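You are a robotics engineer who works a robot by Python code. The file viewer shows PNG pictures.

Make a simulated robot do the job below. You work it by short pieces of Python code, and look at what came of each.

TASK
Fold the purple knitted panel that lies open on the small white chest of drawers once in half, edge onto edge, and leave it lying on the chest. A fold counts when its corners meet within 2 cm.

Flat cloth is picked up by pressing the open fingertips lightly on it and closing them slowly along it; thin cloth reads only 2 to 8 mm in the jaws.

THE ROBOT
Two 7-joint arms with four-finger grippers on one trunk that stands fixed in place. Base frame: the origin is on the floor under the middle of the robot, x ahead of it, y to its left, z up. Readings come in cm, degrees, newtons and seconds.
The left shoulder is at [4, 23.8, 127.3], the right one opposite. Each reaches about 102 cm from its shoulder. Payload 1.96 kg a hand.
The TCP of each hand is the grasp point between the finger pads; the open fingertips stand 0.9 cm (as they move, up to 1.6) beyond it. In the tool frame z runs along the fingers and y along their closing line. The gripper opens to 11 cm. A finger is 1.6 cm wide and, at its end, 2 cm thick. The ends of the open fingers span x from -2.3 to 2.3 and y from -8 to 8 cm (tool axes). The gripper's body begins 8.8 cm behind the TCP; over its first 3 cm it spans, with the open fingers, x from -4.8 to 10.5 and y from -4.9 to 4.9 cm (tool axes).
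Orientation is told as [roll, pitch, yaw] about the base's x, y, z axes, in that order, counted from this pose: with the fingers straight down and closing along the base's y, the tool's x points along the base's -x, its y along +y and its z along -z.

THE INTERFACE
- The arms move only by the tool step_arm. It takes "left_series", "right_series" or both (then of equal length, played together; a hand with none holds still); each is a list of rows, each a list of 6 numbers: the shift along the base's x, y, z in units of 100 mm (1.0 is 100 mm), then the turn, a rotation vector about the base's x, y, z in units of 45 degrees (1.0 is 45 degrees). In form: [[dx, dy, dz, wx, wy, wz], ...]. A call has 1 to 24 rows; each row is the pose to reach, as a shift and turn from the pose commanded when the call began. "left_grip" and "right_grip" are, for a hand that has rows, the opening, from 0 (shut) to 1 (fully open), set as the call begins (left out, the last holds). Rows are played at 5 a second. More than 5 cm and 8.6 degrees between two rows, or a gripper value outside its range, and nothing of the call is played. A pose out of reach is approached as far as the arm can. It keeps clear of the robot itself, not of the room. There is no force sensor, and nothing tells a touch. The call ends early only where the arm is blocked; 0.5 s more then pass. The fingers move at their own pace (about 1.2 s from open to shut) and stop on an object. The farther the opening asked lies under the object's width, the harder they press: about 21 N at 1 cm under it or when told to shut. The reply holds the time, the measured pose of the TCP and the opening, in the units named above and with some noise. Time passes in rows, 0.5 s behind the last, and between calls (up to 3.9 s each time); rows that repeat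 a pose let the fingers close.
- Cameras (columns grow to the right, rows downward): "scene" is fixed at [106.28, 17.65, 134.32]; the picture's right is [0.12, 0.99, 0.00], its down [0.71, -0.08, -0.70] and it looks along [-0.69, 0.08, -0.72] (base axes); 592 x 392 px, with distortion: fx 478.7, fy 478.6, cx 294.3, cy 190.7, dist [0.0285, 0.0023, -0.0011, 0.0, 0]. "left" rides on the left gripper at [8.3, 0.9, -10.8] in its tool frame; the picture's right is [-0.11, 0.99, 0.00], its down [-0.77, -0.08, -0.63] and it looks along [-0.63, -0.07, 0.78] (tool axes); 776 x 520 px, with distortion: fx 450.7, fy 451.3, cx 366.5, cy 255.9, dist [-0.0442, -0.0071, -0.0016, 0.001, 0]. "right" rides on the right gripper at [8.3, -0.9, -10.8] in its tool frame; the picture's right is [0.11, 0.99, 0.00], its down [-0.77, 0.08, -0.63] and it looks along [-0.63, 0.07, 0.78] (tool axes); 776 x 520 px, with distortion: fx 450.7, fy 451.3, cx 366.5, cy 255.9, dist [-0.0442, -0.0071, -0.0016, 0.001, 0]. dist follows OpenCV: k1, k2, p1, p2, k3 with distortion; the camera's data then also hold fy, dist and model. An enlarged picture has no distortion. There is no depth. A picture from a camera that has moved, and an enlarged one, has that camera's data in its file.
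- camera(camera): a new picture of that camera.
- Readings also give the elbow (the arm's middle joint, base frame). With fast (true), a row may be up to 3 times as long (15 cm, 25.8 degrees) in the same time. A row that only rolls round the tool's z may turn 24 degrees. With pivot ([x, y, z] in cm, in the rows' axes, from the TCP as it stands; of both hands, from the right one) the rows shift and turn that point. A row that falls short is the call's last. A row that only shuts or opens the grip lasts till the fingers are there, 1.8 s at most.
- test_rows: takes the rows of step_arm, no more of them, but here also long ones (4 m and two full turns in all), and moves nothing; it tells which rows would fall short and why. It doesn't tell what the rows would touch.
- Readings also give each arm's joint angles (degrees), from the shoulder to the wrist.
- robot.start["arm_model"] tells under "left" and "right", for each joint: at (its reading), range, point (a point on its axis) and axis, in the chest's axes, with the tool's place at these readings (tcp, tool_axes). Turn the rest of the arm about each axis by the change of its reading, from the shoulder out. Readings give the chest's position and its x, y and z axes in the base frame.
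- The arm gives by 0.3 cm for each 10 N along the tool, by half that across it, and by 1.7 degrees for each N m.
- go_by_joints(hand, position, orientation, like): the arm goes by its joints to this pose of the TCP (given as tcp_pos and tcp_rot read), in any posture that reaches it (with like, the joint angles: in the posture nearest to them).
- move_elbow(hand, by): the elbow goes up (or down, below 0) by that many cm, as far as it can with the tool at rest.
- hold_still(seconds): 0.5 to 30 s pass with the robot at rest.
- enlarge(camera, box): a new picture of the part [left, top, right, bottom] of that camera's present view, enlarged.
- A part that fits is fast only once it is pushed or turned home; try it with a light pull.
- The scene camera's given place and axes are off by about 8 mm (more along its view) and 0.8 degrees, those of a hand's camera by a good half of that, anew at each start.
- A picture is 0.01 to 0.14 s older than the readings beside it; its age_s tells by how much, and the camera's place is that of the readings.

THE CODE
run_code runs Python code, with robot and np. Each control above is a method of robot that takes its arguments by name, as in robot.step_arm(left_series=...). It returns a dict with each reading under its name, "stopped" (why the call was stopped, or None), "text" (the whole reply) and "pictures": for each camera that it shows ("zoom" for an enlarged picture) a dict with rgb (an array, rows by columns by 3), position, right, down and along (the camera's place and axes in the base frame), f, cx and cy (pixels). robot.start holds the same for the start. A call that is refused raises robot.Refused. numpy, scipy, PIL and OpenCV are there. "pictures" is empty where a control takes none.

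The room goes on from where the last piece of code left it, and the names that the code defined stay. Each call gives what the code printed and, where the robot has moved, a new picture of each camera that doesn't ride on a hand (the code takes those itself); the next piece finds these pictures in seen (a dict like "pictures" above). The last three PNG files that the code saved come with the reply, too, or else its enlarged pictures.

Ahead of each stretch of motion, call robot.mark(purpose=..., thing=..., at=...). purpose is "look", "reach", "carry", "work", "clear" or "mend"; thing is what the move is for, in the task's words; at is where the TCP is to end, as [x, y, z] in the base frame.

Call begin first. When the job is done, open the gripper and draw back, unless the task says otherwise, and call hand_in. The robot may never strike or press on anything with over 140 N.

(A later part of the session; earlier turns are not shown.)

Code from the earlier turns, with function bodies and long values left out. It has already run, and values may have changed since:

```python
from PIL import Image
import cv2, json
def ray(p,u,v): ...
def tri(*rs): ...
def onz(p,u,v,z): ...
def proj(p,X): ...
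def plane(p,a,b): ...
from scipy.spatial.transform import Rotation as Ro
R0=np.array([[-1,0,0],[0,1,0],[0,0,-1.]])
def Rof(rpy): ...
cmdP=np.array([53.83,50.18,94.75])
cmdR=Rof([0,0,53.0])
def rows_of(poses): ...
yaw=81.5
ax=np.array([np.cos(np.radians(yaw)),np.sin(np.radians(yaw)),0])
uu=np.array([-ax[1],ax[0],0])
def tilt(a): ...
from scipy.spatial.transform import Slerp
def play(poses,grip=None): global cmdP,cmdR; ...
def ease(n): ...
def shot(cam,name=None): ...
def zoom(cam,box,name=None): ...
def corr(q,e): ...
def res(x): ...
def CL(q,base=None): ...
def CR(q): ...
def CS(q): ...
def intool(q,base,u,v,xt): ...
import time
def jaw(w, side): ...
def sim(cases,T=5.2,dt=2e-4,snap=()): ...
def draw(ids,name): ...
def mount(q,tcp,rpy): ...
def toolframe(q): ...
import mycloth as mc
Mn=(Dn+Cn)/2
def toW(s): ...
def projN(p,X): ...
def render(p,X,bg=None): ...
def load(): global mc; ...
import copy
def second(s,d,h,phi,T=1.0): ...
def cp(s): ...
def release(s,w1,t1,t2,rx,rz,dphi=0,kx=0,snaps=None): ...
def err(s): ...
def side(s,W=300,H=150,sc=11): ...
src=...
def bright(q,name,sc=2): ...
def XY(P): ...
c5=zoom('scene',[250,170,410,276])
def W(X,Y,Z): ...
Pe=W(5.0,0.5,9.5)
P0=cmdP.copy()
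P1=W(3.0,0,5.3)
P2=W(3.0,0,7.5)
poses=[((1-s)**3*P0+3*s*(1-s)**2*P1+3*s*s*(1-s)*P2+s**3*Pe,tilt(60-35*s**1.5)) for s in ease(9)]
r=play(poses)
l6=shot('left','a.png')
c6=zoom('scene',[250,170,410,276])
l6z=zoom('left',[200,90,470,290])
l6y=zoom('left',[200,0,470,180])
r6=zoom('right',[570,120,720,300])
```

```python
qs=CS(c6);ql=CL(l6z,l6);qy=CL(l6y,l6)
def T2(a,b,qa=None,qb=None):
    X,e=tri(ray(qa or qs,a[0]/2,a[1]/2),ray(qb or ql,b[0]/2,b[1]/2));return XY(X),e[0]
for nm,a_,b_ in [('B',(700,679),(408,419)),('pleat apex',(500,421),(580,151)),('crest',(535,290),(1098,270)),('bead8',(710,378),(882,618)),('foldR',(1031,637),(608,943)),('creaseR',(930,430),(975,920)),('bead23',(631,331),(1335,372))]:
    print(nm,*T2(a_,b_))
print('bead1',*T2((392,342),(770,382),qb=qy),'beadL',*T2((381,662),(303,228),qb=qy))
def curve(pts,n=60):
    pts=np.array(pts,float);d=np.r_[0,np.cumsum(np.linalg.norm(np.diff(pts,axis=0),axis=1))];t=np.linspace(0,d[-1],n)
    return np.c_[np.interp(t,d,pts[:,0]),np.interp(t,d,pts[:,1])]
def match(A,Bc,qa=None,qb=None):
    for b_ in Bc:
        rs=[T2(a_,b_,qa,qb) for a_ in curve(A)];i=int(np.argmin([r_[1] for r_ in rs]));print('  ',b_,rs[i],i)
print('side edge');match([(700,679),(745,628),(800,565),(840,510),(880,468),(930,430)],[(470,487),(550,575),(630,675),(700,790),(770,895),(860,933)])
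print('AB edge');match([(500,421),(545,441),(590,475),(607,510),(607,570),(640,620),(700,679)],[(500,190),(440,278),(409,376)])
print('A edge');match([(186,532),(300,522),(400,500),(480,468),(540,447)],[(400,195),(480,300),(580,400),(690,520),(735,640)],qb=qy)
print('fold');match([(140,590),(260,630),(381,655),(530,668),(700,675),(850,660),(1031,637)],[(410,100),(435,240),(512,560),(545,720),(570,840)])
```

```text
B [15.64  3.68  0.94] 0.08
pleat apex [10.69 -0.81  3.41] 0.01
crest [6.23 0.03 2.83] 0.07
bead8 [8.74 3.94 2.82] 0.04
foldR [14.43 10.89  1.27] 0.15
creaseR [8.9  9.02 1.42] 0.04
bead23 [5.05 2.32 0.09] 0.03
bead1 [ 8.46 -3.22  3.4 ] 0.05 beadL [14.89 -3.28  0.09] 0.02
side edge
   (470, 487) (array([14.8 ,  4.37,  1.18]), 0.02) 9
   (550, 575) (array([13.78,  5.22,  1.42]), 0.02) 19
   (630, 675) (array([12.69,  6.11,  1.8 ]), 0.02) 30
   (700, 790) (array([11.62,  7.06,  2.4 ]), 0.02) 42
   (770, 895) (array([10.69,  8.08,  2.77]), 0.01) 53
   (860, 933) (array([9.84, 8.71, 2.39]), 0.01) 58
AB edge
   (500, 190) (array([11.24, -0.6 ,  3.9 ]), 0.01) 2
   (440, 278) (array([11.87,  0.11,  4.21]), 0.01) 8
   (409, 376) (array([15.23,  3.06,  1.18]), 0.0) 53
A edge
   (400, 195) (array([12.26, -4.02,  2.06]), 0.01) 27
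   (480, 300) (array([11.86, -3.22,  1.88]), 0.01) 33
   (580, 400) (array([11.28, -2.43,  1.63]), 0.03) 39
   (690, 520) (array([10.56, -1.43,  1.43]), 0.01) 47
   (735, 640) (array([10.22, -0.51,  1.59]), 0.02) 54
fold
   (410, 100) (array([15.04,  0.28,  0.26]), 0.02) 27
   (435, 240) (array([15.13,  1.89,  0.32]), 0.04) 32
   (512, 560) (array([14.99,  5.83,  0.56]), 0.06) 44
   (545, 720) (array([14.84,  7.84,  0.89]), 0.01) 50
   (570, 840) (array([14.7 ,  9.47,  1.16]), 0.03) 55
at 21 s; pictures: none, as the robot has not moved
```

```python
old=src[src.index("                sgn=np.where("):src.index("            cn=[];s.hand")]
new='''                un=nr[pr[:,0]];e=x[pr[:,0]]-x[pr[:,1]];sep=(e*un).sum(1);un=un*np.sign(sep)[:,None];sep=np.abs(sep);lat=np.linalg.norm(e-sep[:,None]*un,axis=1)
                m=(lat<0.8);pr=pr[m];un=un[m];wt=np.clip((0.85-lat[m])/0.5,0,1)
                r0=0.3+0.25*np.clip((np.linalg.norm(x[pr[:,0]]-P,axis=1)-2.5)/2+(w-0.5)/3*s.fing,0,1)
'''
src=src.replace(old,new).replace("def frame(ph):\n","def frame(ph):\n    if np.ndim(ph)==2: return ph\n")
src=src.replace("def sm(t): t=min","def sm(t): t=min").replace("f[ids]+=1e6*(pp+pv*k*dt-x[ids])+500*(pv-v[ids])","f[ids]+=getattr(s,'kp',1e6)*(pp+pv*k*dt-x[ids])+500*(pv-v[ids])")
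load()
I=mc.I
tg={(30,10):(15.64,3.68,.8),(26,10):(12.69,6.11,1.65),(23,10):(10.69,8.08,2.6),(21,10):(8.9,9.0,1.4),(15,10):(14.4,10.5,1.1),(25,5):(8.74,3.94,2.6),(26,-4):(8.46,-3.22,3.2),(24,0):(6.23,0,2.6),
(30,7):(13.4,1.5,1.5),(30,4):(12.1,0.4,3.9),(30,2):(10.7,-0.8,3.3),(30,0):(10.2,-0.3,1.5),(30,-3):(11.5,-2.7,1.6),(30,-5):(12.3,-4.3,1.9),(30,-10):(12.3,-8.6,1.1),(15,0):(14.9,0,.3),(14,-10):(13.5,-9.3,.5),(22,-10):(7,-7.3,.8),(0,-10):(0,-10,0),(0,10):(0,10,0),(0,0):(0,0,0),(10,0):(10,0,0)}
def build(par):
    s=mc.C(*par);U,V=mc.UV.T
    # Z-fold start, then draw the measured points to their places
    th=np.pi*(np.clip((np.arange(30)+.5-13.5)/3,0,1)-np.clip((np.arange(30)+.5-22)/4,0,1))
    px=np.r_[0,np.cumsum(np.cos(th))];pz=np.r_[0,np.cumsum(np.abs(np.sin(th)))]
    s.x=np.c_[px[U.astype(int)],V,0.15+pz[U.astype(int)]]
    ids=np.array([I[u,v+10] for u,v in tg]);T=np.array(list(tg.values()),float)+[0,0,0.15];x0=s.x[ids].copy()
    s.pin=(ids,lambda w:x0+(T-x0)*w);s.kp=3e5
    s.run(1.0,lambda t:(mc.sm(t/0.7),(0,0,0),np.eye(3)));s.pin=None;s.x0=0
    s.run(0.8,lambda t:(5,(0,0,50),0));return s
def rend(s,sc=.6):
    X=Mn+np.outer(s.x[:,0],-uu)+np.outer(s.x[:,1],ax)+np.outer(s.x[:,2]-0.15,[0,0,1]);return cv2.resize(render(qs,X),None,fx=sc,fy=sc,interpolation=cv2.INTER_AREA)
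fam=[(1.6,2e5,5e4,1),(1.8,2e5,5e4,1),(2.0,2e5,5e4,1),(2.0,1e5,3e4,0.5),(1.8,1e5,3e4,1),(1.4,1e5,3e4,1)]
st={p_:build(p_) for p_ in fam}
ims=[rend(st[p_],1) for p_ in fam]
Image.fromarray(np.vstack([np.hstack(ims[:3]),np.hstack(ims[3:])])).save('sim.png')
```

```text
at 21 s; pictures: sim.png
```

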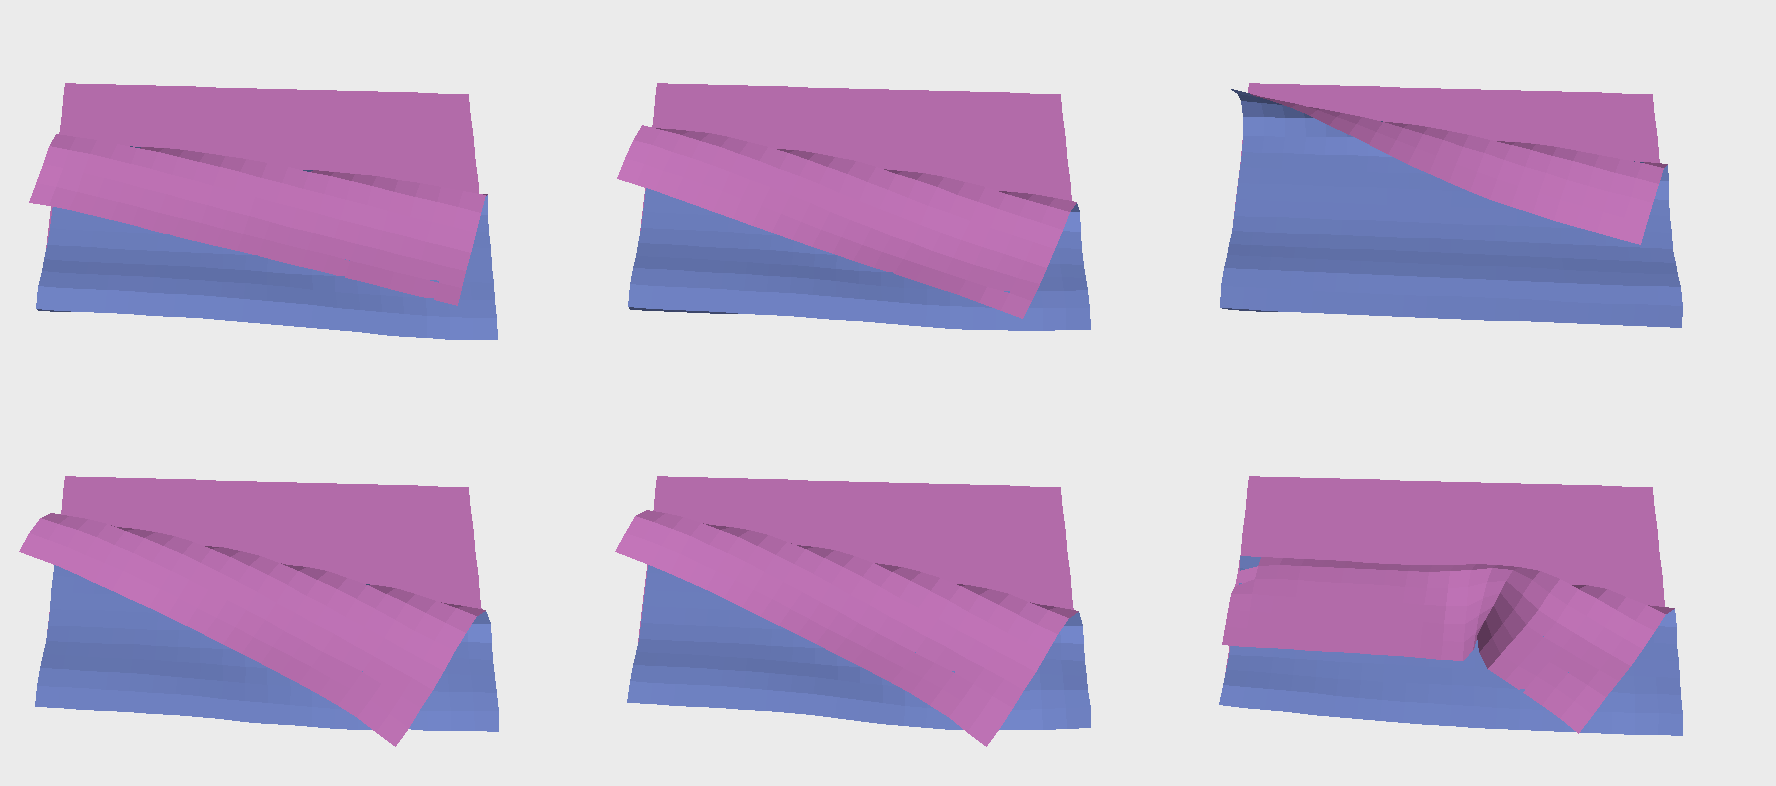

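```python
src=src.replace("nl=0,mu=1.2,mus=0.5):\n        s.nl=nl","nl=0,al=0,ky=0.2,mu=1.2,mus=0.5):\n        s.nl=nl;s.al=al;s.ky=ky;s.kpl=np.zeros(OP.shape[0])")
src=src.replace("UuT=Uu.T.tocsr()\n","UuT=Uu.T.tocsr()\nOP=sp.vstack([Uu,Vv,Uv*2**.5]).tocsr();OPT=OP.T.tocsr();OA=abs(OP)\n")
src=src.replace("            cn=[];s.hand","            no=OA@nr;no/=np.linalg.norm(no,axis=1)[:,None]+1e-9;ka=((OP@x)*no).sum(1);s.kpl=np.clip(s.kpl,ka-s.ky,ka+s.ky);fpl=s.B*s.al*(OPT@(no*s.kpl[:,None]))\n            cn=[];s.hand")
src=src.replace("-3*v;f[:,2]-=981","-3*v+fpl;f[:,2]-=981")
load()
fam=[(2.2,2e5,5e4,.3,.7,.1),(2.2,2e5,5e4,.3,.7,.25),(2.2,2e5,5e4,.3,.85,.1),(2.2,1e5,3e4,.3,.85,.25),(1.9,1e5,3e4,.5,.6,.2),(1.5,1e5,3e4,1,.3,.3)]
st={p_:build(p_) for p_ in fam}
ims=[rend(st[p_],1) for p_ in fam]
Image.fromarray(np.vstack([np.hstack(ims[:3]),np.hstack(ims[3:])])).save('sim.png')
```

```text
at 21 s; pictures: sim.png
```

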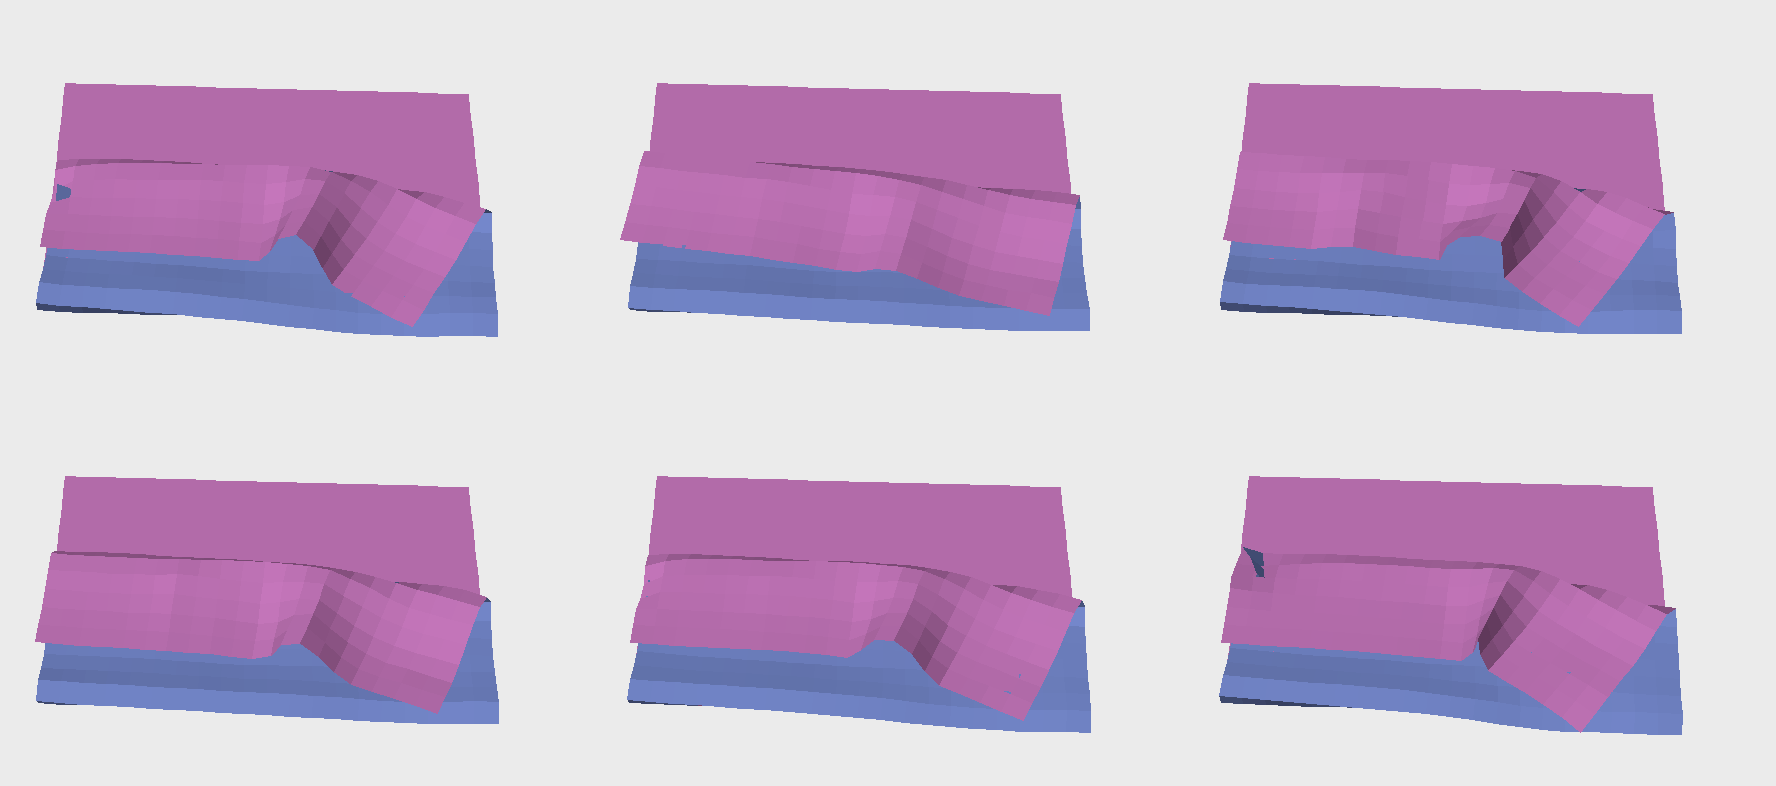

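```python
def cp(s):
    s=copy.copy(s)
    for k in('x','v','af','ag','kpl'):setattr(s,k,getattr(s,k).copy())
    return s
def H(yaw_,lean=0,az=180):
    # hand rotation in the panel's frame: yaw (0 = closing along Y), wrist leaning by lean toward azimuth az
    a=np.radians(az);return Ro.from_rotvec(lean*np.array([-np.sin(a),np.cos(a),0]),degrees=True)*Ro.from_euler('z',yaw_,degrees=True)
def go(s,keys,snaps=None):
    for (t0_,w0,P0,Ra),(t1_,w1,P1,Rb) in zip(keys[:-1],keys[1:]):
        T=t1_-t0_;rv=(Rb*Ra.inv()).as_rotvec();P0=np.array(P0,float);P1=np.array(P1,float)
        def f(t):
            u=min(t/T,1);return w0+(w1-w0)*u,P0+(P1-P0)*u+[0,0,0.3],(Ro.from_rotvec(rv*u)*Ra).as_matrix()@R0
        s.run(T,f)
        if snaps is not None: snaps.append(cp(s))
    return s
def grab(s):
    w,P,F=s.hand;q=(s.x-P)@F;m=(np.abs(q[:,1])<0.75)&(np.abs(np.abs(q[:,0])-1.3)<0.9)&(q[:,2]>-0.9)&(q[:,2]<0.6)
    ids=np.where(m)[0];q1=q[ids].copy();s.pin=(ids,lambda w:q1);s.kp=1e6;s.fing=False;return mc.UV[ids].astype(int).tolist()
def rend2(s,sc=.5):
    img=rend(s,1);w,P,F=s.hand;F=mc.frame(F);c,d,n=mc.finger(w)
    for sg in(-1,1):
        for xx in(-1.3,1.3):
            p_=P+np.c_[0*c[6:,0]+xx,sg*c[6:,0],c[6:,1]]@F.T;X=Mn+np.outer(p_[:,0],-uu)+np.outer(p_[:,1],ax)+np.outer(p_[:,2]-0.15,[0,0,1])
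            cv2.polylines(img,[np.int32(projN(qs,X)[0])],False,(220,180,0),4)
    return cv2.resize(img,None,fx=sc,fy=sc,interpolation=cv2.INTER_AREA)
def errs(s): return np.r_[(s.x[I[-1,0]]-s.x[I[0,0]])[:2],(s.x[I[-1,-1]]-s.x[I[0,-1]])[:2],s.x[I[0,10],:2]].round(1)
use=[fam[2],fam[5]]
rows=[];t0=time.time()
for nm,keys in dict(
  mid=[(0,.3,(16,1,2.8),H(90)),(.4,.3,(12,1.5,2.6),H(90)),(.8,.3,(8,2.5,2.6),H(90)),(1.2,.3,(4,4,2.4),H(90)),(1.7,.3,(-1,6,2.2),H(90)),(2.2,.3,(-5,7,3),H(90)),(2.7,.3,(-5,7,12),H(90))],
  diag=[(0,.3,(15,-1.5,2.6),H(45)),(.4,.3,(12,1.5,2.4),H(45)),(.8,.3,(9,4,2.4),H(45)),(1.2,.3,(6,6,2.3),H(45)),(1.7,.3,(2,8,2.2),H(45)),(2.2,.3,(-3,11,2.5),H(45)),(2.7,.3,(-3,11,12),H(45))],
  opn=[(0,11,(22,1,2.2),H(90)),(.4,11,(18,1.5,2.2),H(90)),(.8,11,(14,2.5,3),H(90)),(1.2,11,(10,4,3),H(90)),(1.7,11,(6,6,2.4),H(90)),(2.2,11,(3,7,4),H(90)),(2.7,11,(3,7,12),H(90))]).items():
    for p_ in use:
        s=cp(st[p_]);s.fing=True;sn=[];go(s,keys,sn);rows.append(np.hstack([rend2(q) for q in sn]));print(nm,errs(s),round(time.time()-t0))
Image.fromarray(np.vstack(rows)).save('sim.png')
```

```text
mid [ 9.5  5.8 -0.1  0.5  0.  -0. ] 8
mid [11.2 -0.8 15.3 -1.6 -0.   0. ] 17
diag [11.7  7.2  0.5  1.4 -0.  -0. ] 26
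diag [-3.1  4.9  2.5  4.1  0.   0. ] 32
opn [ 9.9  4.9 -0.   0.4  0.   0. ] 39
opn [11.4 -0.8 15.2 -1.5  0.  -0. ] 46
at 21 s; pictures: sim.png
```

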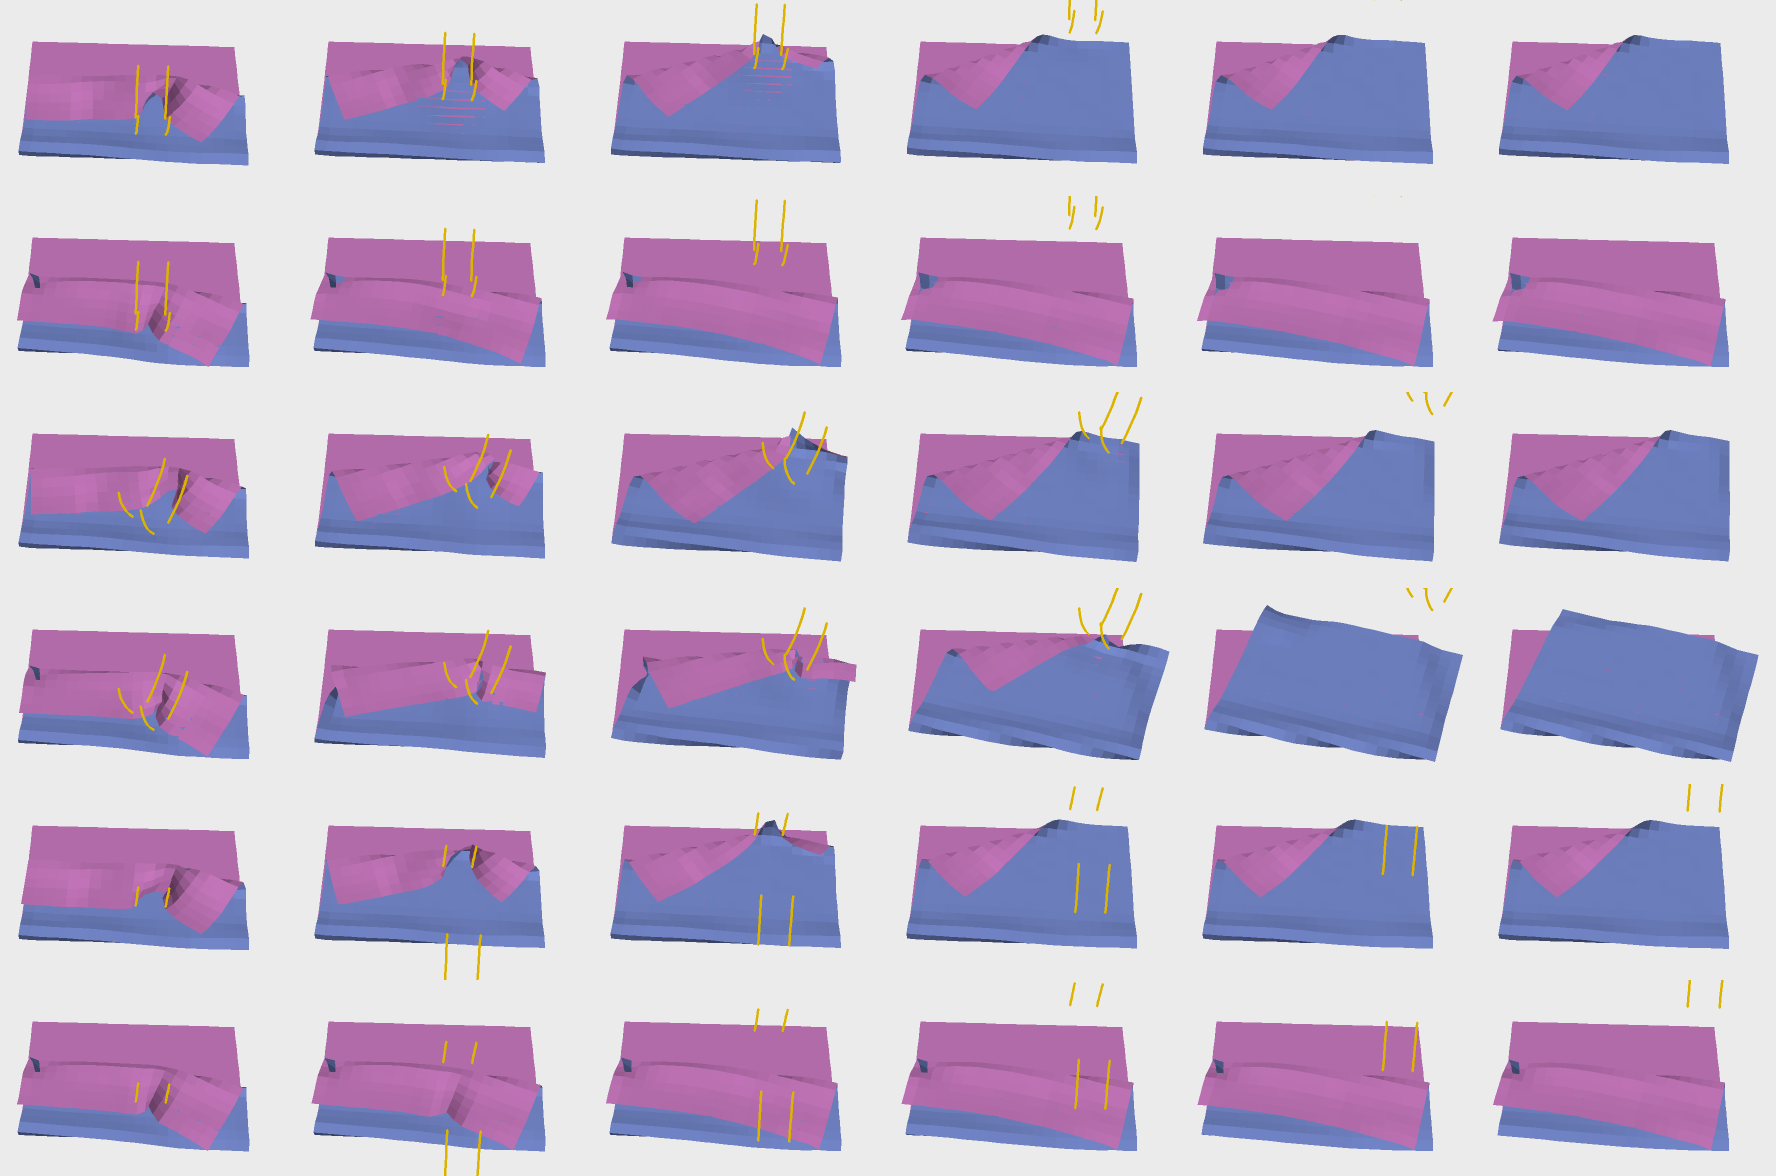

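```python
tg.update({(30,5):(12.5,1.0,3.1),(30,3):(11.3,-0.3,4.0),(27,2):(8.7,0.6,3.7),(28,5):(11.3,2.2,2.0)})
fam=[(2.2,2e5,5e4,.3,.85,.1),(1.7,1e5,3e4,.3,.7,.15),(2.0,1e5,3e4,.15,.88,.1),(1.25,1e5,3e4,1,0,.1),(1.6,2e5,2e4,.3,.6,.1),(2.4,1e5,3e4,.1,.92,.06)]
st={p_:build(p_) for p_ in fam}
for p_ in fam:
    e=st[p_].x[I[-1]];print(p_,e[e[:,2].argmax()],e[-1],e[0])
ims=[rend(st[p_],.6) for p_ in fam]
Image.fromarray(np.vstack([np.hstack(ims[:3]),np.hstack(ims[3:])])).save('sim2.png')
use=fam[:5]
def sweep(y0,y1,z,Rr,w0=.3,w1=.3,x0=16,x1=-3):
    return [(t*2.0,w0+(w1-w0)*np.clip((t-.3)/.5,0,1),(x0+(x1-x0)*t,y0+(y1-y0)*max(0,t-.2)/.8,z),Rr) for t in np.linspace(0,1,3 if w0==w1 and y0==y1 else 6)]+[(2.5,w1,(x1,y1,12),Rr)]
rows=[];t0=time.time();after={}
for nm,keys in dict(a=sweep(0,0,2.3,H(90)),b=sweep(0.5,4,2.3,H(90)),c=sweep(0,0,2.3,H(0),.3,11),d=sweep(0,0,2.2,H(90),5,5,18,0)).items():
    row=[]
    for p_ in use:
        s=cp(st[p_]);s.fing=True;go(s,keys);after[nm,p_]=s;row.append(rend2(s));print(nm,errs(s),round(time.time()-t0))
    rows.append(np.hstack(row))
Image.fromarray(np.vstack(rows)).save('sim.png')
```

```text
(2.2, 200000.0, 50000.0, 0.3, 0.85, 0.1) [11.33  0.6   3.65] [15.12  4.77  1.31] [11.4  -9.75  1.28]
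(1.7, 100000.0, 30000.0, 0.3, 0.7, 0.15) [11.44  0.39  3.34] [15.38  4.57  0.69] [11.89 -9.71  1.24]
(2.0, 100000.0, 30000.0, 0.15, 0.88, 0.1) [11.3   0.27  3.57] [15.43  4.23  0.77] [12.08 -9.42  1.28]
(1.25, 100000.0, 30000.0, 1, 0, 0.1) [11.82  0.93  2.98] [15.34  4.97  0.62] [ 11.87 -10.21   1.22]
(1.6, 200000.0, 20000.0, 0.3, 0.6, 0.1) [10.84 -0.77  3.04] [15.38  4.62  0.6 ] [12.04 -9.86  1.22]
(2.4, 100000.0, 30000.0, 0.1, 0.92, 0.06) [11.3   0.52  3.7 ] [15.34  4.32  0.91] [12.13 -9.4   1.3 ]
a [-1.1  0.8  7.  -7.3  0.   0. ] 6
a [ 5.6  7.   5.2 -8.6  0.  -0. ] 13
a [ 7.9  5.4  5.2 -8.8  0.   0. ] 22
a [-0.   0.2  0.2  0.2  0.  -0. ] 28
a [ 0.1 -0.2  0.6 -1.1  0.   0. ] 37
b [ 8.2  7.6 -0.1  1.2  0.  -0. ] 45
b [ 9.1  5.6  0.1  0.4  0.  -0. ] 53
b [ 9.   6.2  3.6 -6.3  0.   0. ] 62
b [ 0.1 -0.1  0.  -0.1 -0.  -0. ] 69
b [ 0.1  0.1  0.1  0.1  0.  -0. ] 76
c [-0.4 -0.1 -0.5 -0.1  0.   0. ] 83
c [-0.1  0.2  0.1  0.2  0.  -0. ] 90
c [8.5 3.8 0.1 0.3 0.  0. ] 96
c [ 0.2 -0.3 -0.  -0.3  0.   0. ] 103
c [7.7 0.5 6.  0.1 0.  0. ] 109
d [-3.8 -0.3  2.2 -7.7 -0.  -0. ] 116
d [-0.8 -0.3  3.5 -7.6  0.  -0. ] 125
d [ 6.3  4.6  4.4 -8.2  0.  -0. ] 132
d [ 0.2 -0.4 -0.1 -0.4 -0.  -0. ] 139
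d [ 0.1 -0.4 -0.1 -0.4  0.   0. ] 147
at 21 s; pictures: sim2.png, sim.png
```

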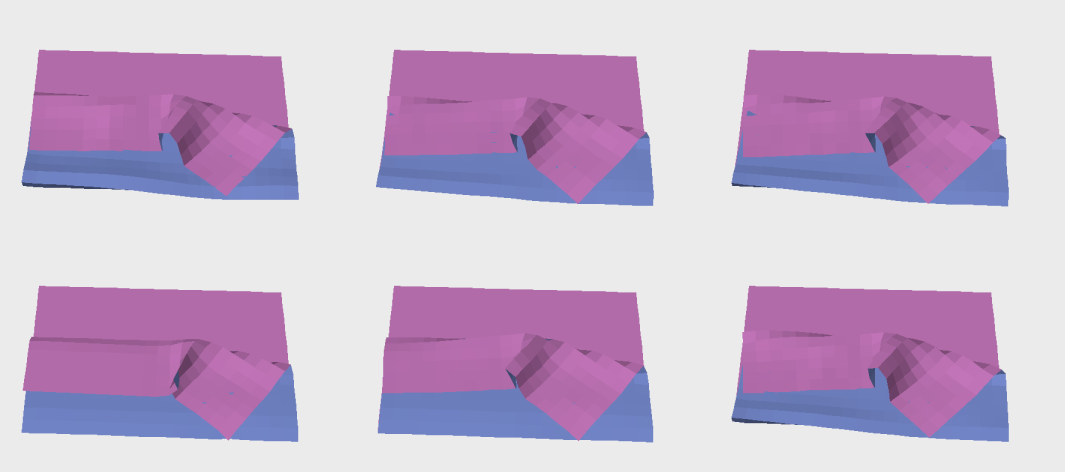

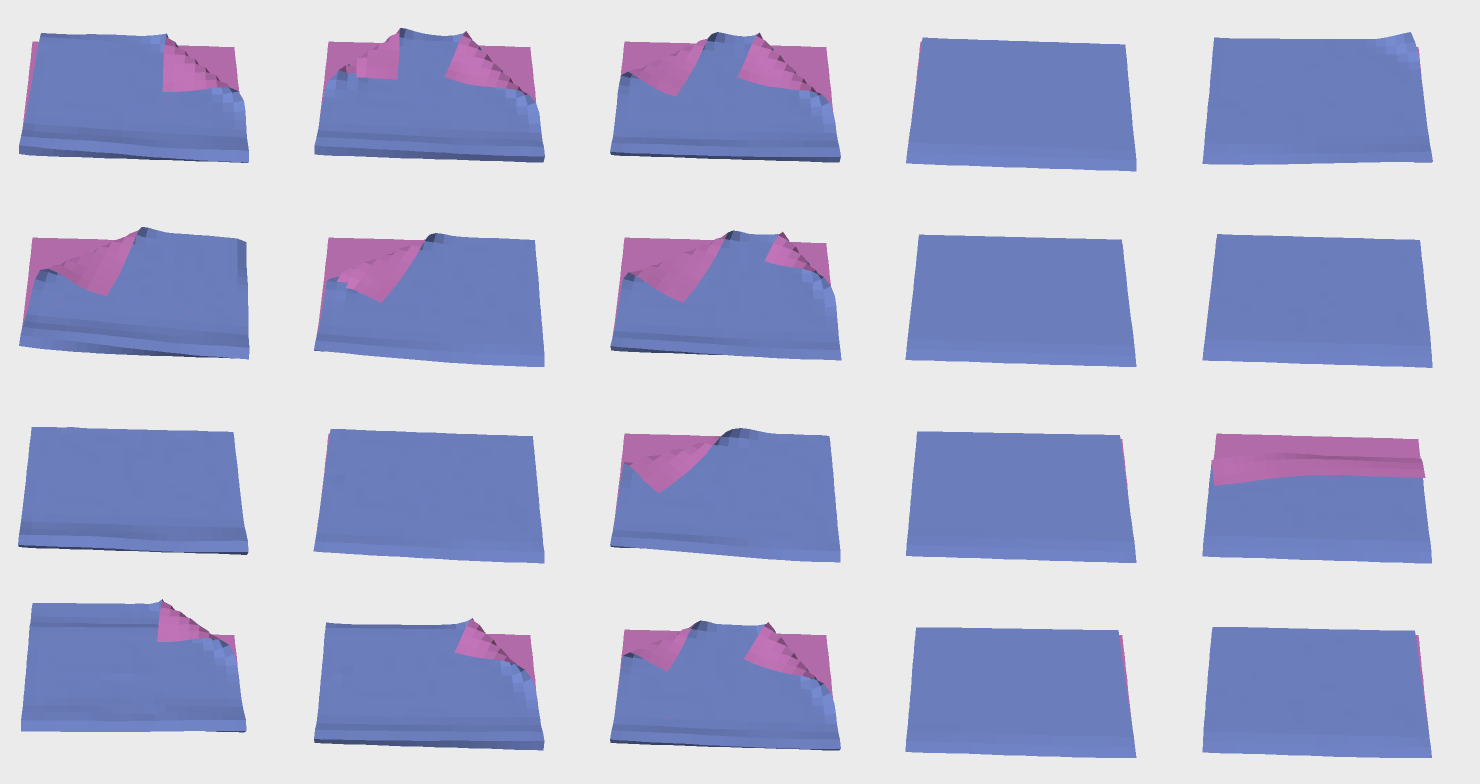

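```python
def plow(y0,z,xo,xe,y1=0,Rr=H(0)):
    return [(0,.3,(16,y0,z),Rr),((16-xo)/9,.3,(xo,y0,z),Rr),((16-xo)/9+1.2,11,(xe,y1,z),Rr),((16-xo)/9+1.6,11,(xe-4,y1,z),Rr),((16-xo)/9+2.0,11,(xe-4,y1,12),Rr)]
rows=[];t0=time.time()
for nm,keys in dict(e=plow(-.5,2.2,10,2),f=plow(-.5,2.2,7,2),g=plow(0,2.2,8,1),h=plow(0,1.8,8,3)).items():
    row=[];es=[]
    for p_ in fam[:5]:
        s=cp(st[p_]);s.fing=True;go(s,keys);after[nm,p_]=s;row.append(rend2(s));es.append(errs(s)[:4])
    rows.append(np.hstack(row));print(nm,es,round(time.time()-t0))
Image.fromarray(np.vstack(rows)).save('sim.png')
```

```text
e [array([-0.5, -0.2, -0.6, -0.2]), array([-0. ,  0.1,  0. ,  0. ]), array([ 7.7,  2.2, -0. ,  0.2]), array([ 0.2, -0.3, -0. , -0.3]), array([6.1, 0.1, 3.9, 0. ])] 33
f [array([-0.2, -0.7, -0.9, -0.7]), array([ 0.2, -0.5, -0.2, -0.5]), array([ 7.3,  2.5, -0.2, -0.1]), array([ 0.5, -0.6, -0.1, -0.6]), array([ 0.1, -0.3,  0. , -0.3])] 66
g [array([-0.2, -0.6, -0.8, -0.6]), array([ 0.1, -0.1,  0. , -0.2]), array([-0.2, -0.2, -0.3, -0.2]), array([ 0.5, -0.6, -0.2, -0.6]), array([ 0.1, -0.3,  0. , -0.3])] 103
h [array([-4.8, -0.9, -5.8, -0.9]), array([ 0.5, -1.9, -1.7, -2.1]), array([-0.2, -0.7, -0.9, -0.8]), array([ 0.6, -0.5, -0.2, -0.7]), array([ 0.4, -1.6, -1.1, -1.8])] 140
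at 21 s; pictures: sim.png
```

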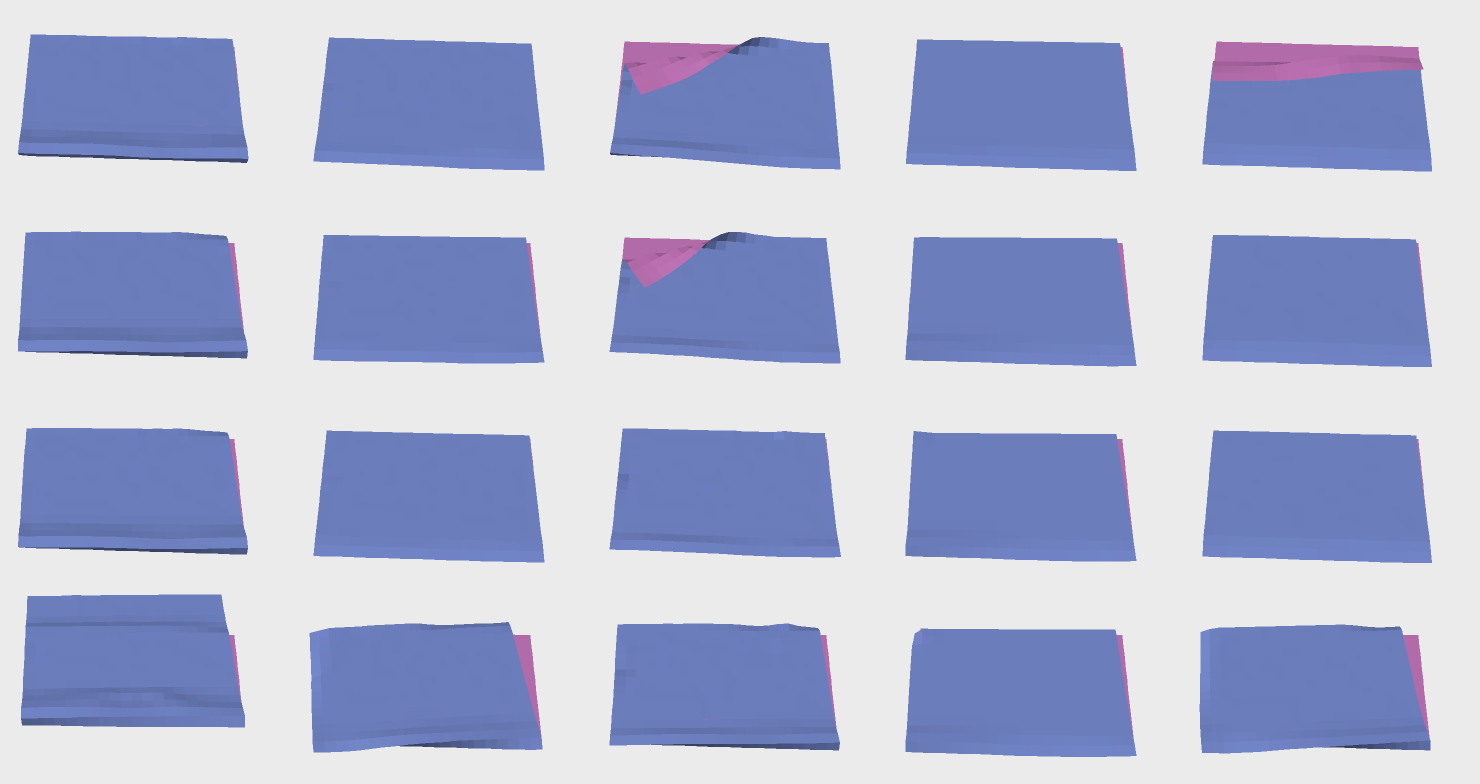

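```python
def HW(yaw_,lean=0,az=180): return Rof([0,0,yaw-90])*H(yaw_,lean,az)
def trap(n,a=0.25):
    t=np.arange(1,n+1)/n;v=1/(1-a)
    return np.where(t<a,v*t*t/(2*a),np.where(t>1-a,1-v*(1-t)**2/(2*a),v*(t-a/2)))
def bez(Ps,s):
    Ps=[np.array(p_,float) for p_ in Ps]
    while len(Ps)>1: Ps=[a_*(1-s)+b_*s for a_,b_ in zip(Ps[:-1],Ps[1:])]
    return Ps[0]
Pe=W(17.0,0,2.5)
robot.mark(purpose='mend',thing='purple knitted panel',at=list(Pe))
sl=Slerp([0,1],Ro.concatenate([cmdR,HW(0)]))
n=17;ss=trap(n);sr=np.r_[trap(15,0.22),1,1]
poses=[(bez([cmdP,W(14,0.2,10),W(20,0,9),Pe],s),sl(min(q_,1))) for s,q_ in zip(ss,sr)]
print(robot.test_rows(left_series=rows_of(poses))['text'])
r=play(poses,grip=0.0);print(r['left_joint angles'])
l7=shot('left','a.png');c7=zoom('scene',[250,185,410,291]);bright(c7,'c.png')
```

```text
every row is in reach
t 24.8 cmd [63.35 26.17 72.95] got [63.35, 26.1, 72.95] [-0.1, 0.0, -8.7] w 0.0 elbow [33.17, 42.34, 99.63] stopped None
[43.6, 28.2, -52.8, 73.3, 82.9, -105.8, 57.3]
at 25 s; pictures: scene, a.png, c.png
```

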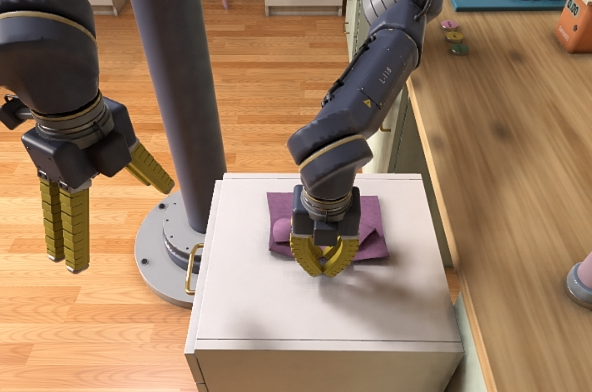

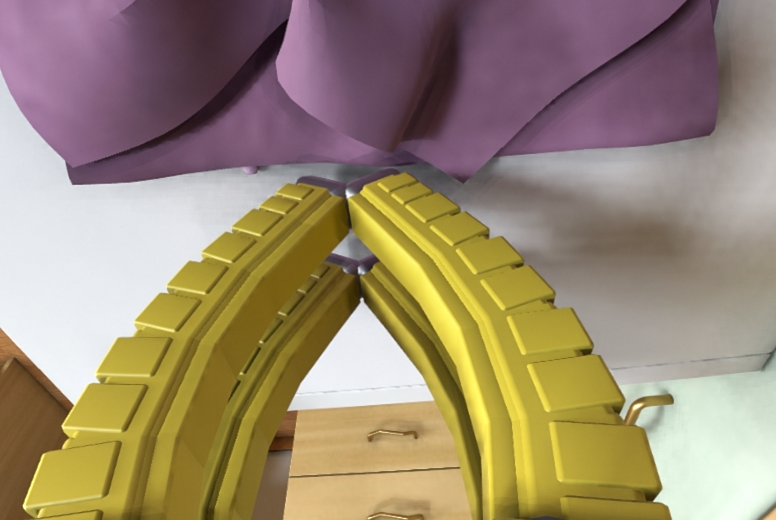

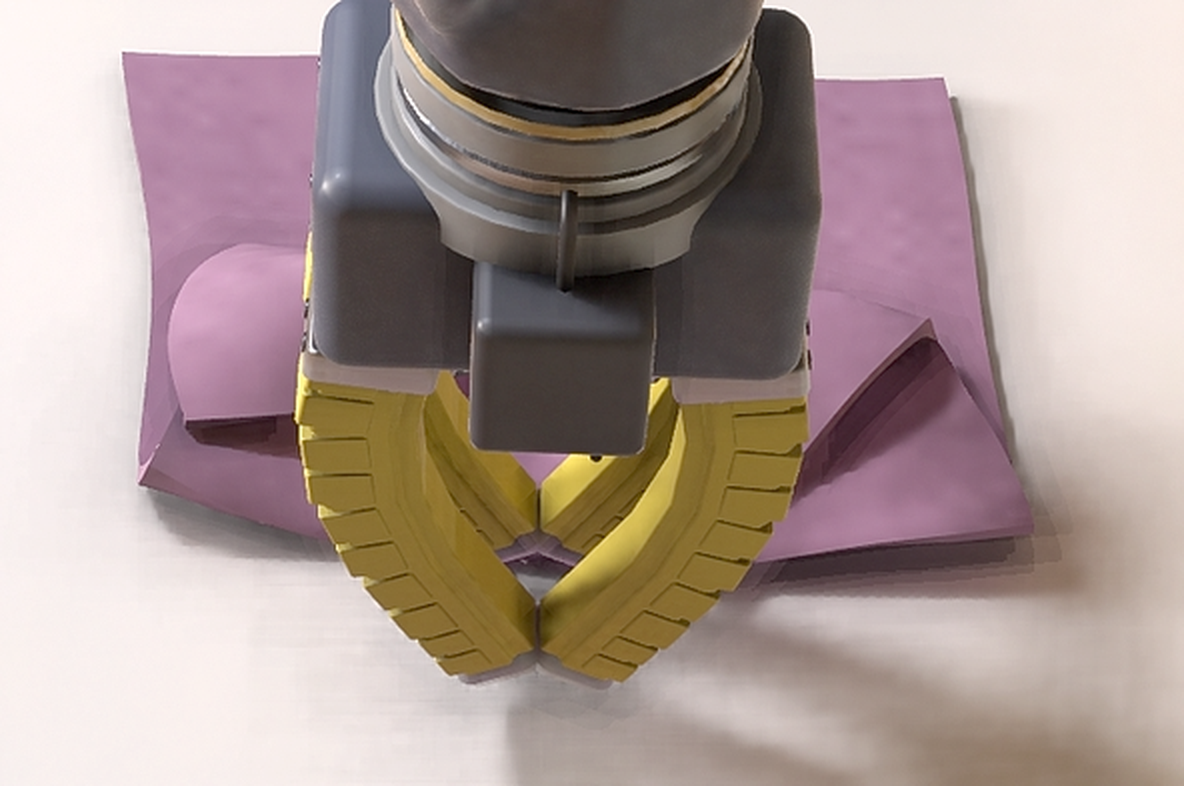

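```python
Pe=W(9.0,0,2.3)
robot.mark(purpose='mend',thing='purple knitted panel',at=list(Pe))
P0=cmdP.copy()
r=play([(P0+(Pe-P0)*np.array([s,s,min(1,2.5*s)]),HW(0)) for s in trap(8)])
l8=shot('left','a.png');c8=zoom('scene',[250,170,410,276]);bright(c8,'c.png');r8=zoom('right',[570,90,776,330],'b.png')
```

```text
t 26.9 cmd [55.44 27.35 72.75] got [55.33, 27.35, 72.82] [-0.1, 0.0, -8.6] w 0.0 elbow [27.47, 47.88, 98.39] stopped None
at 28 s; pictures: scene, a.png, c.png, b.png
```

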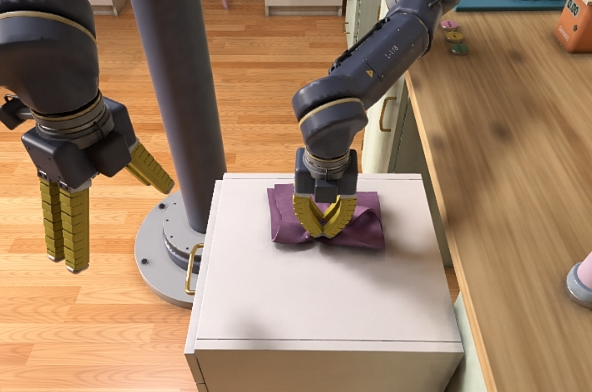

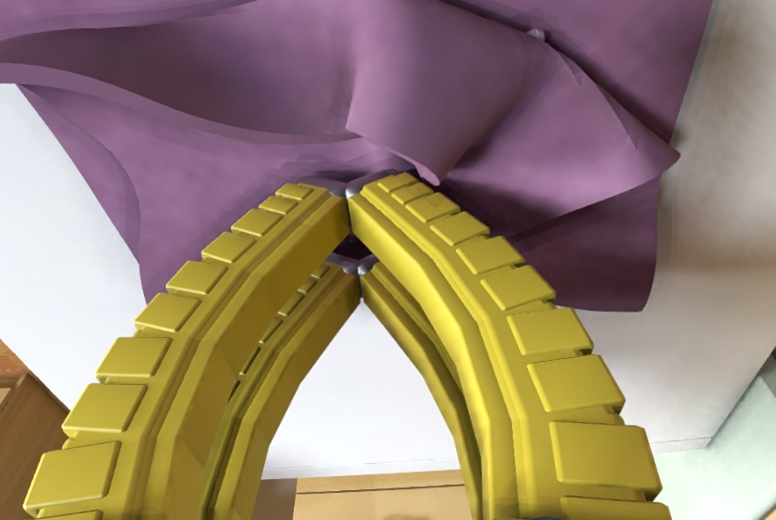

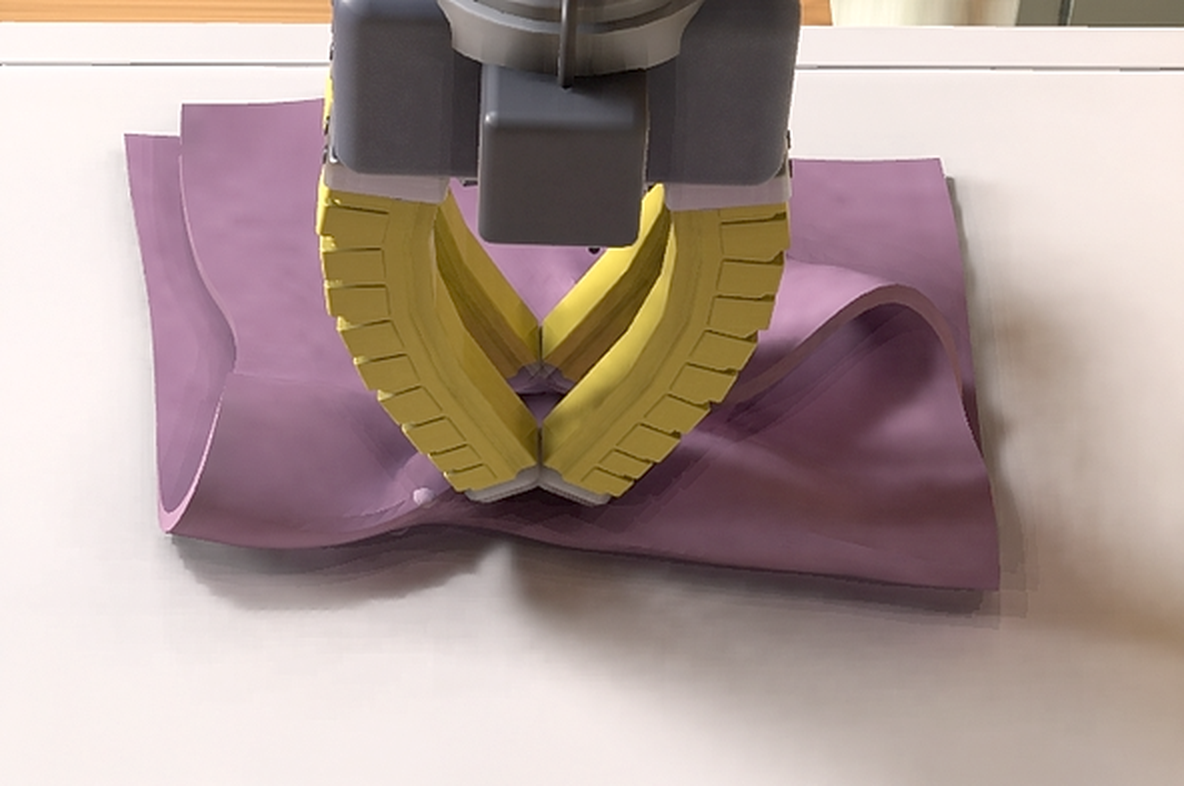

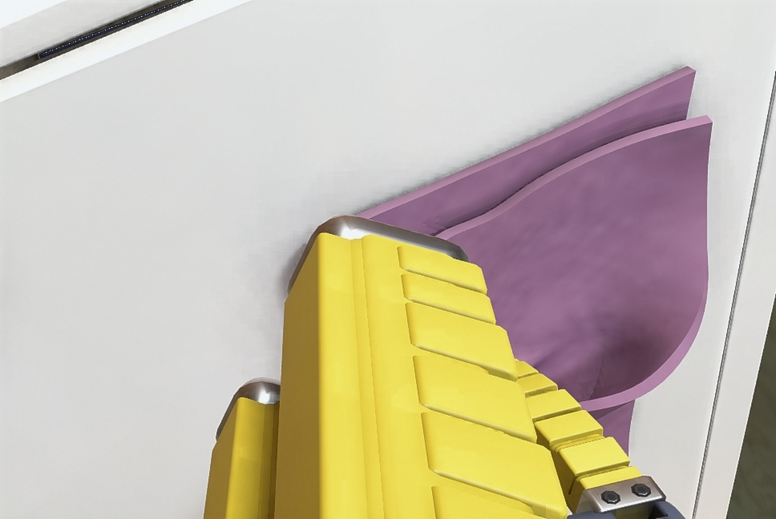

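```python
qs=CS(c8);qr=CR(r8);ql=CL(l8)
def T3(a,qa,b,qb):
    X,e=tri(ray(qa,*a),ray(qb,*b));return XY(X),e[0]
h2=lambda p_:(p_[0]/2,p_[1]/2)
print('D',T3(h2((124,134)),qs,(695,71),qr),'A',T3(h2((181,104)),qs,(712,122),qr),'C',XY(onz(qs,470.5,79,70.5)))
print('foldR',T3(h2((998,585)),qs,(647,309),ql),'foldL',XY(onz(qs,*h2((168,528)),71.3)),'foldM',XY(onz(qs,*h2((500,525)),71)),'bead',XY(onz(qs,*h2((423,495)),71.5)))
print('arch',T3(h2((900,287)),qs,(680,155),ql))
l8a=zoom('left',[300,0,700,270]);bright(l8a,'a.png');l8b=zoom('left',[0,0,400,270]);bright(l8b,'b.png');c8b=zoom('scene',[295,190,395,256]);bright(c8b,'c.png')
```

```text
D (array([ -1.16, -10.27,   0.02]), 0.01) A (array([-1.16, -8.79,  1.15]), 0.02) C [-1.04 10.17  0.05]
foldR (array([13.4 , 10.13,  1.6 ]), 0.03) foldL [11.96 -8.16  0.85] foldM [11.35 -0.73  0.55] bead [10.96 -2.48  1.05]
arch (array([6.11, 8.3 , 3.08]), 0.03)
at 28 s; pictures: a.png, b.png, c.png
```

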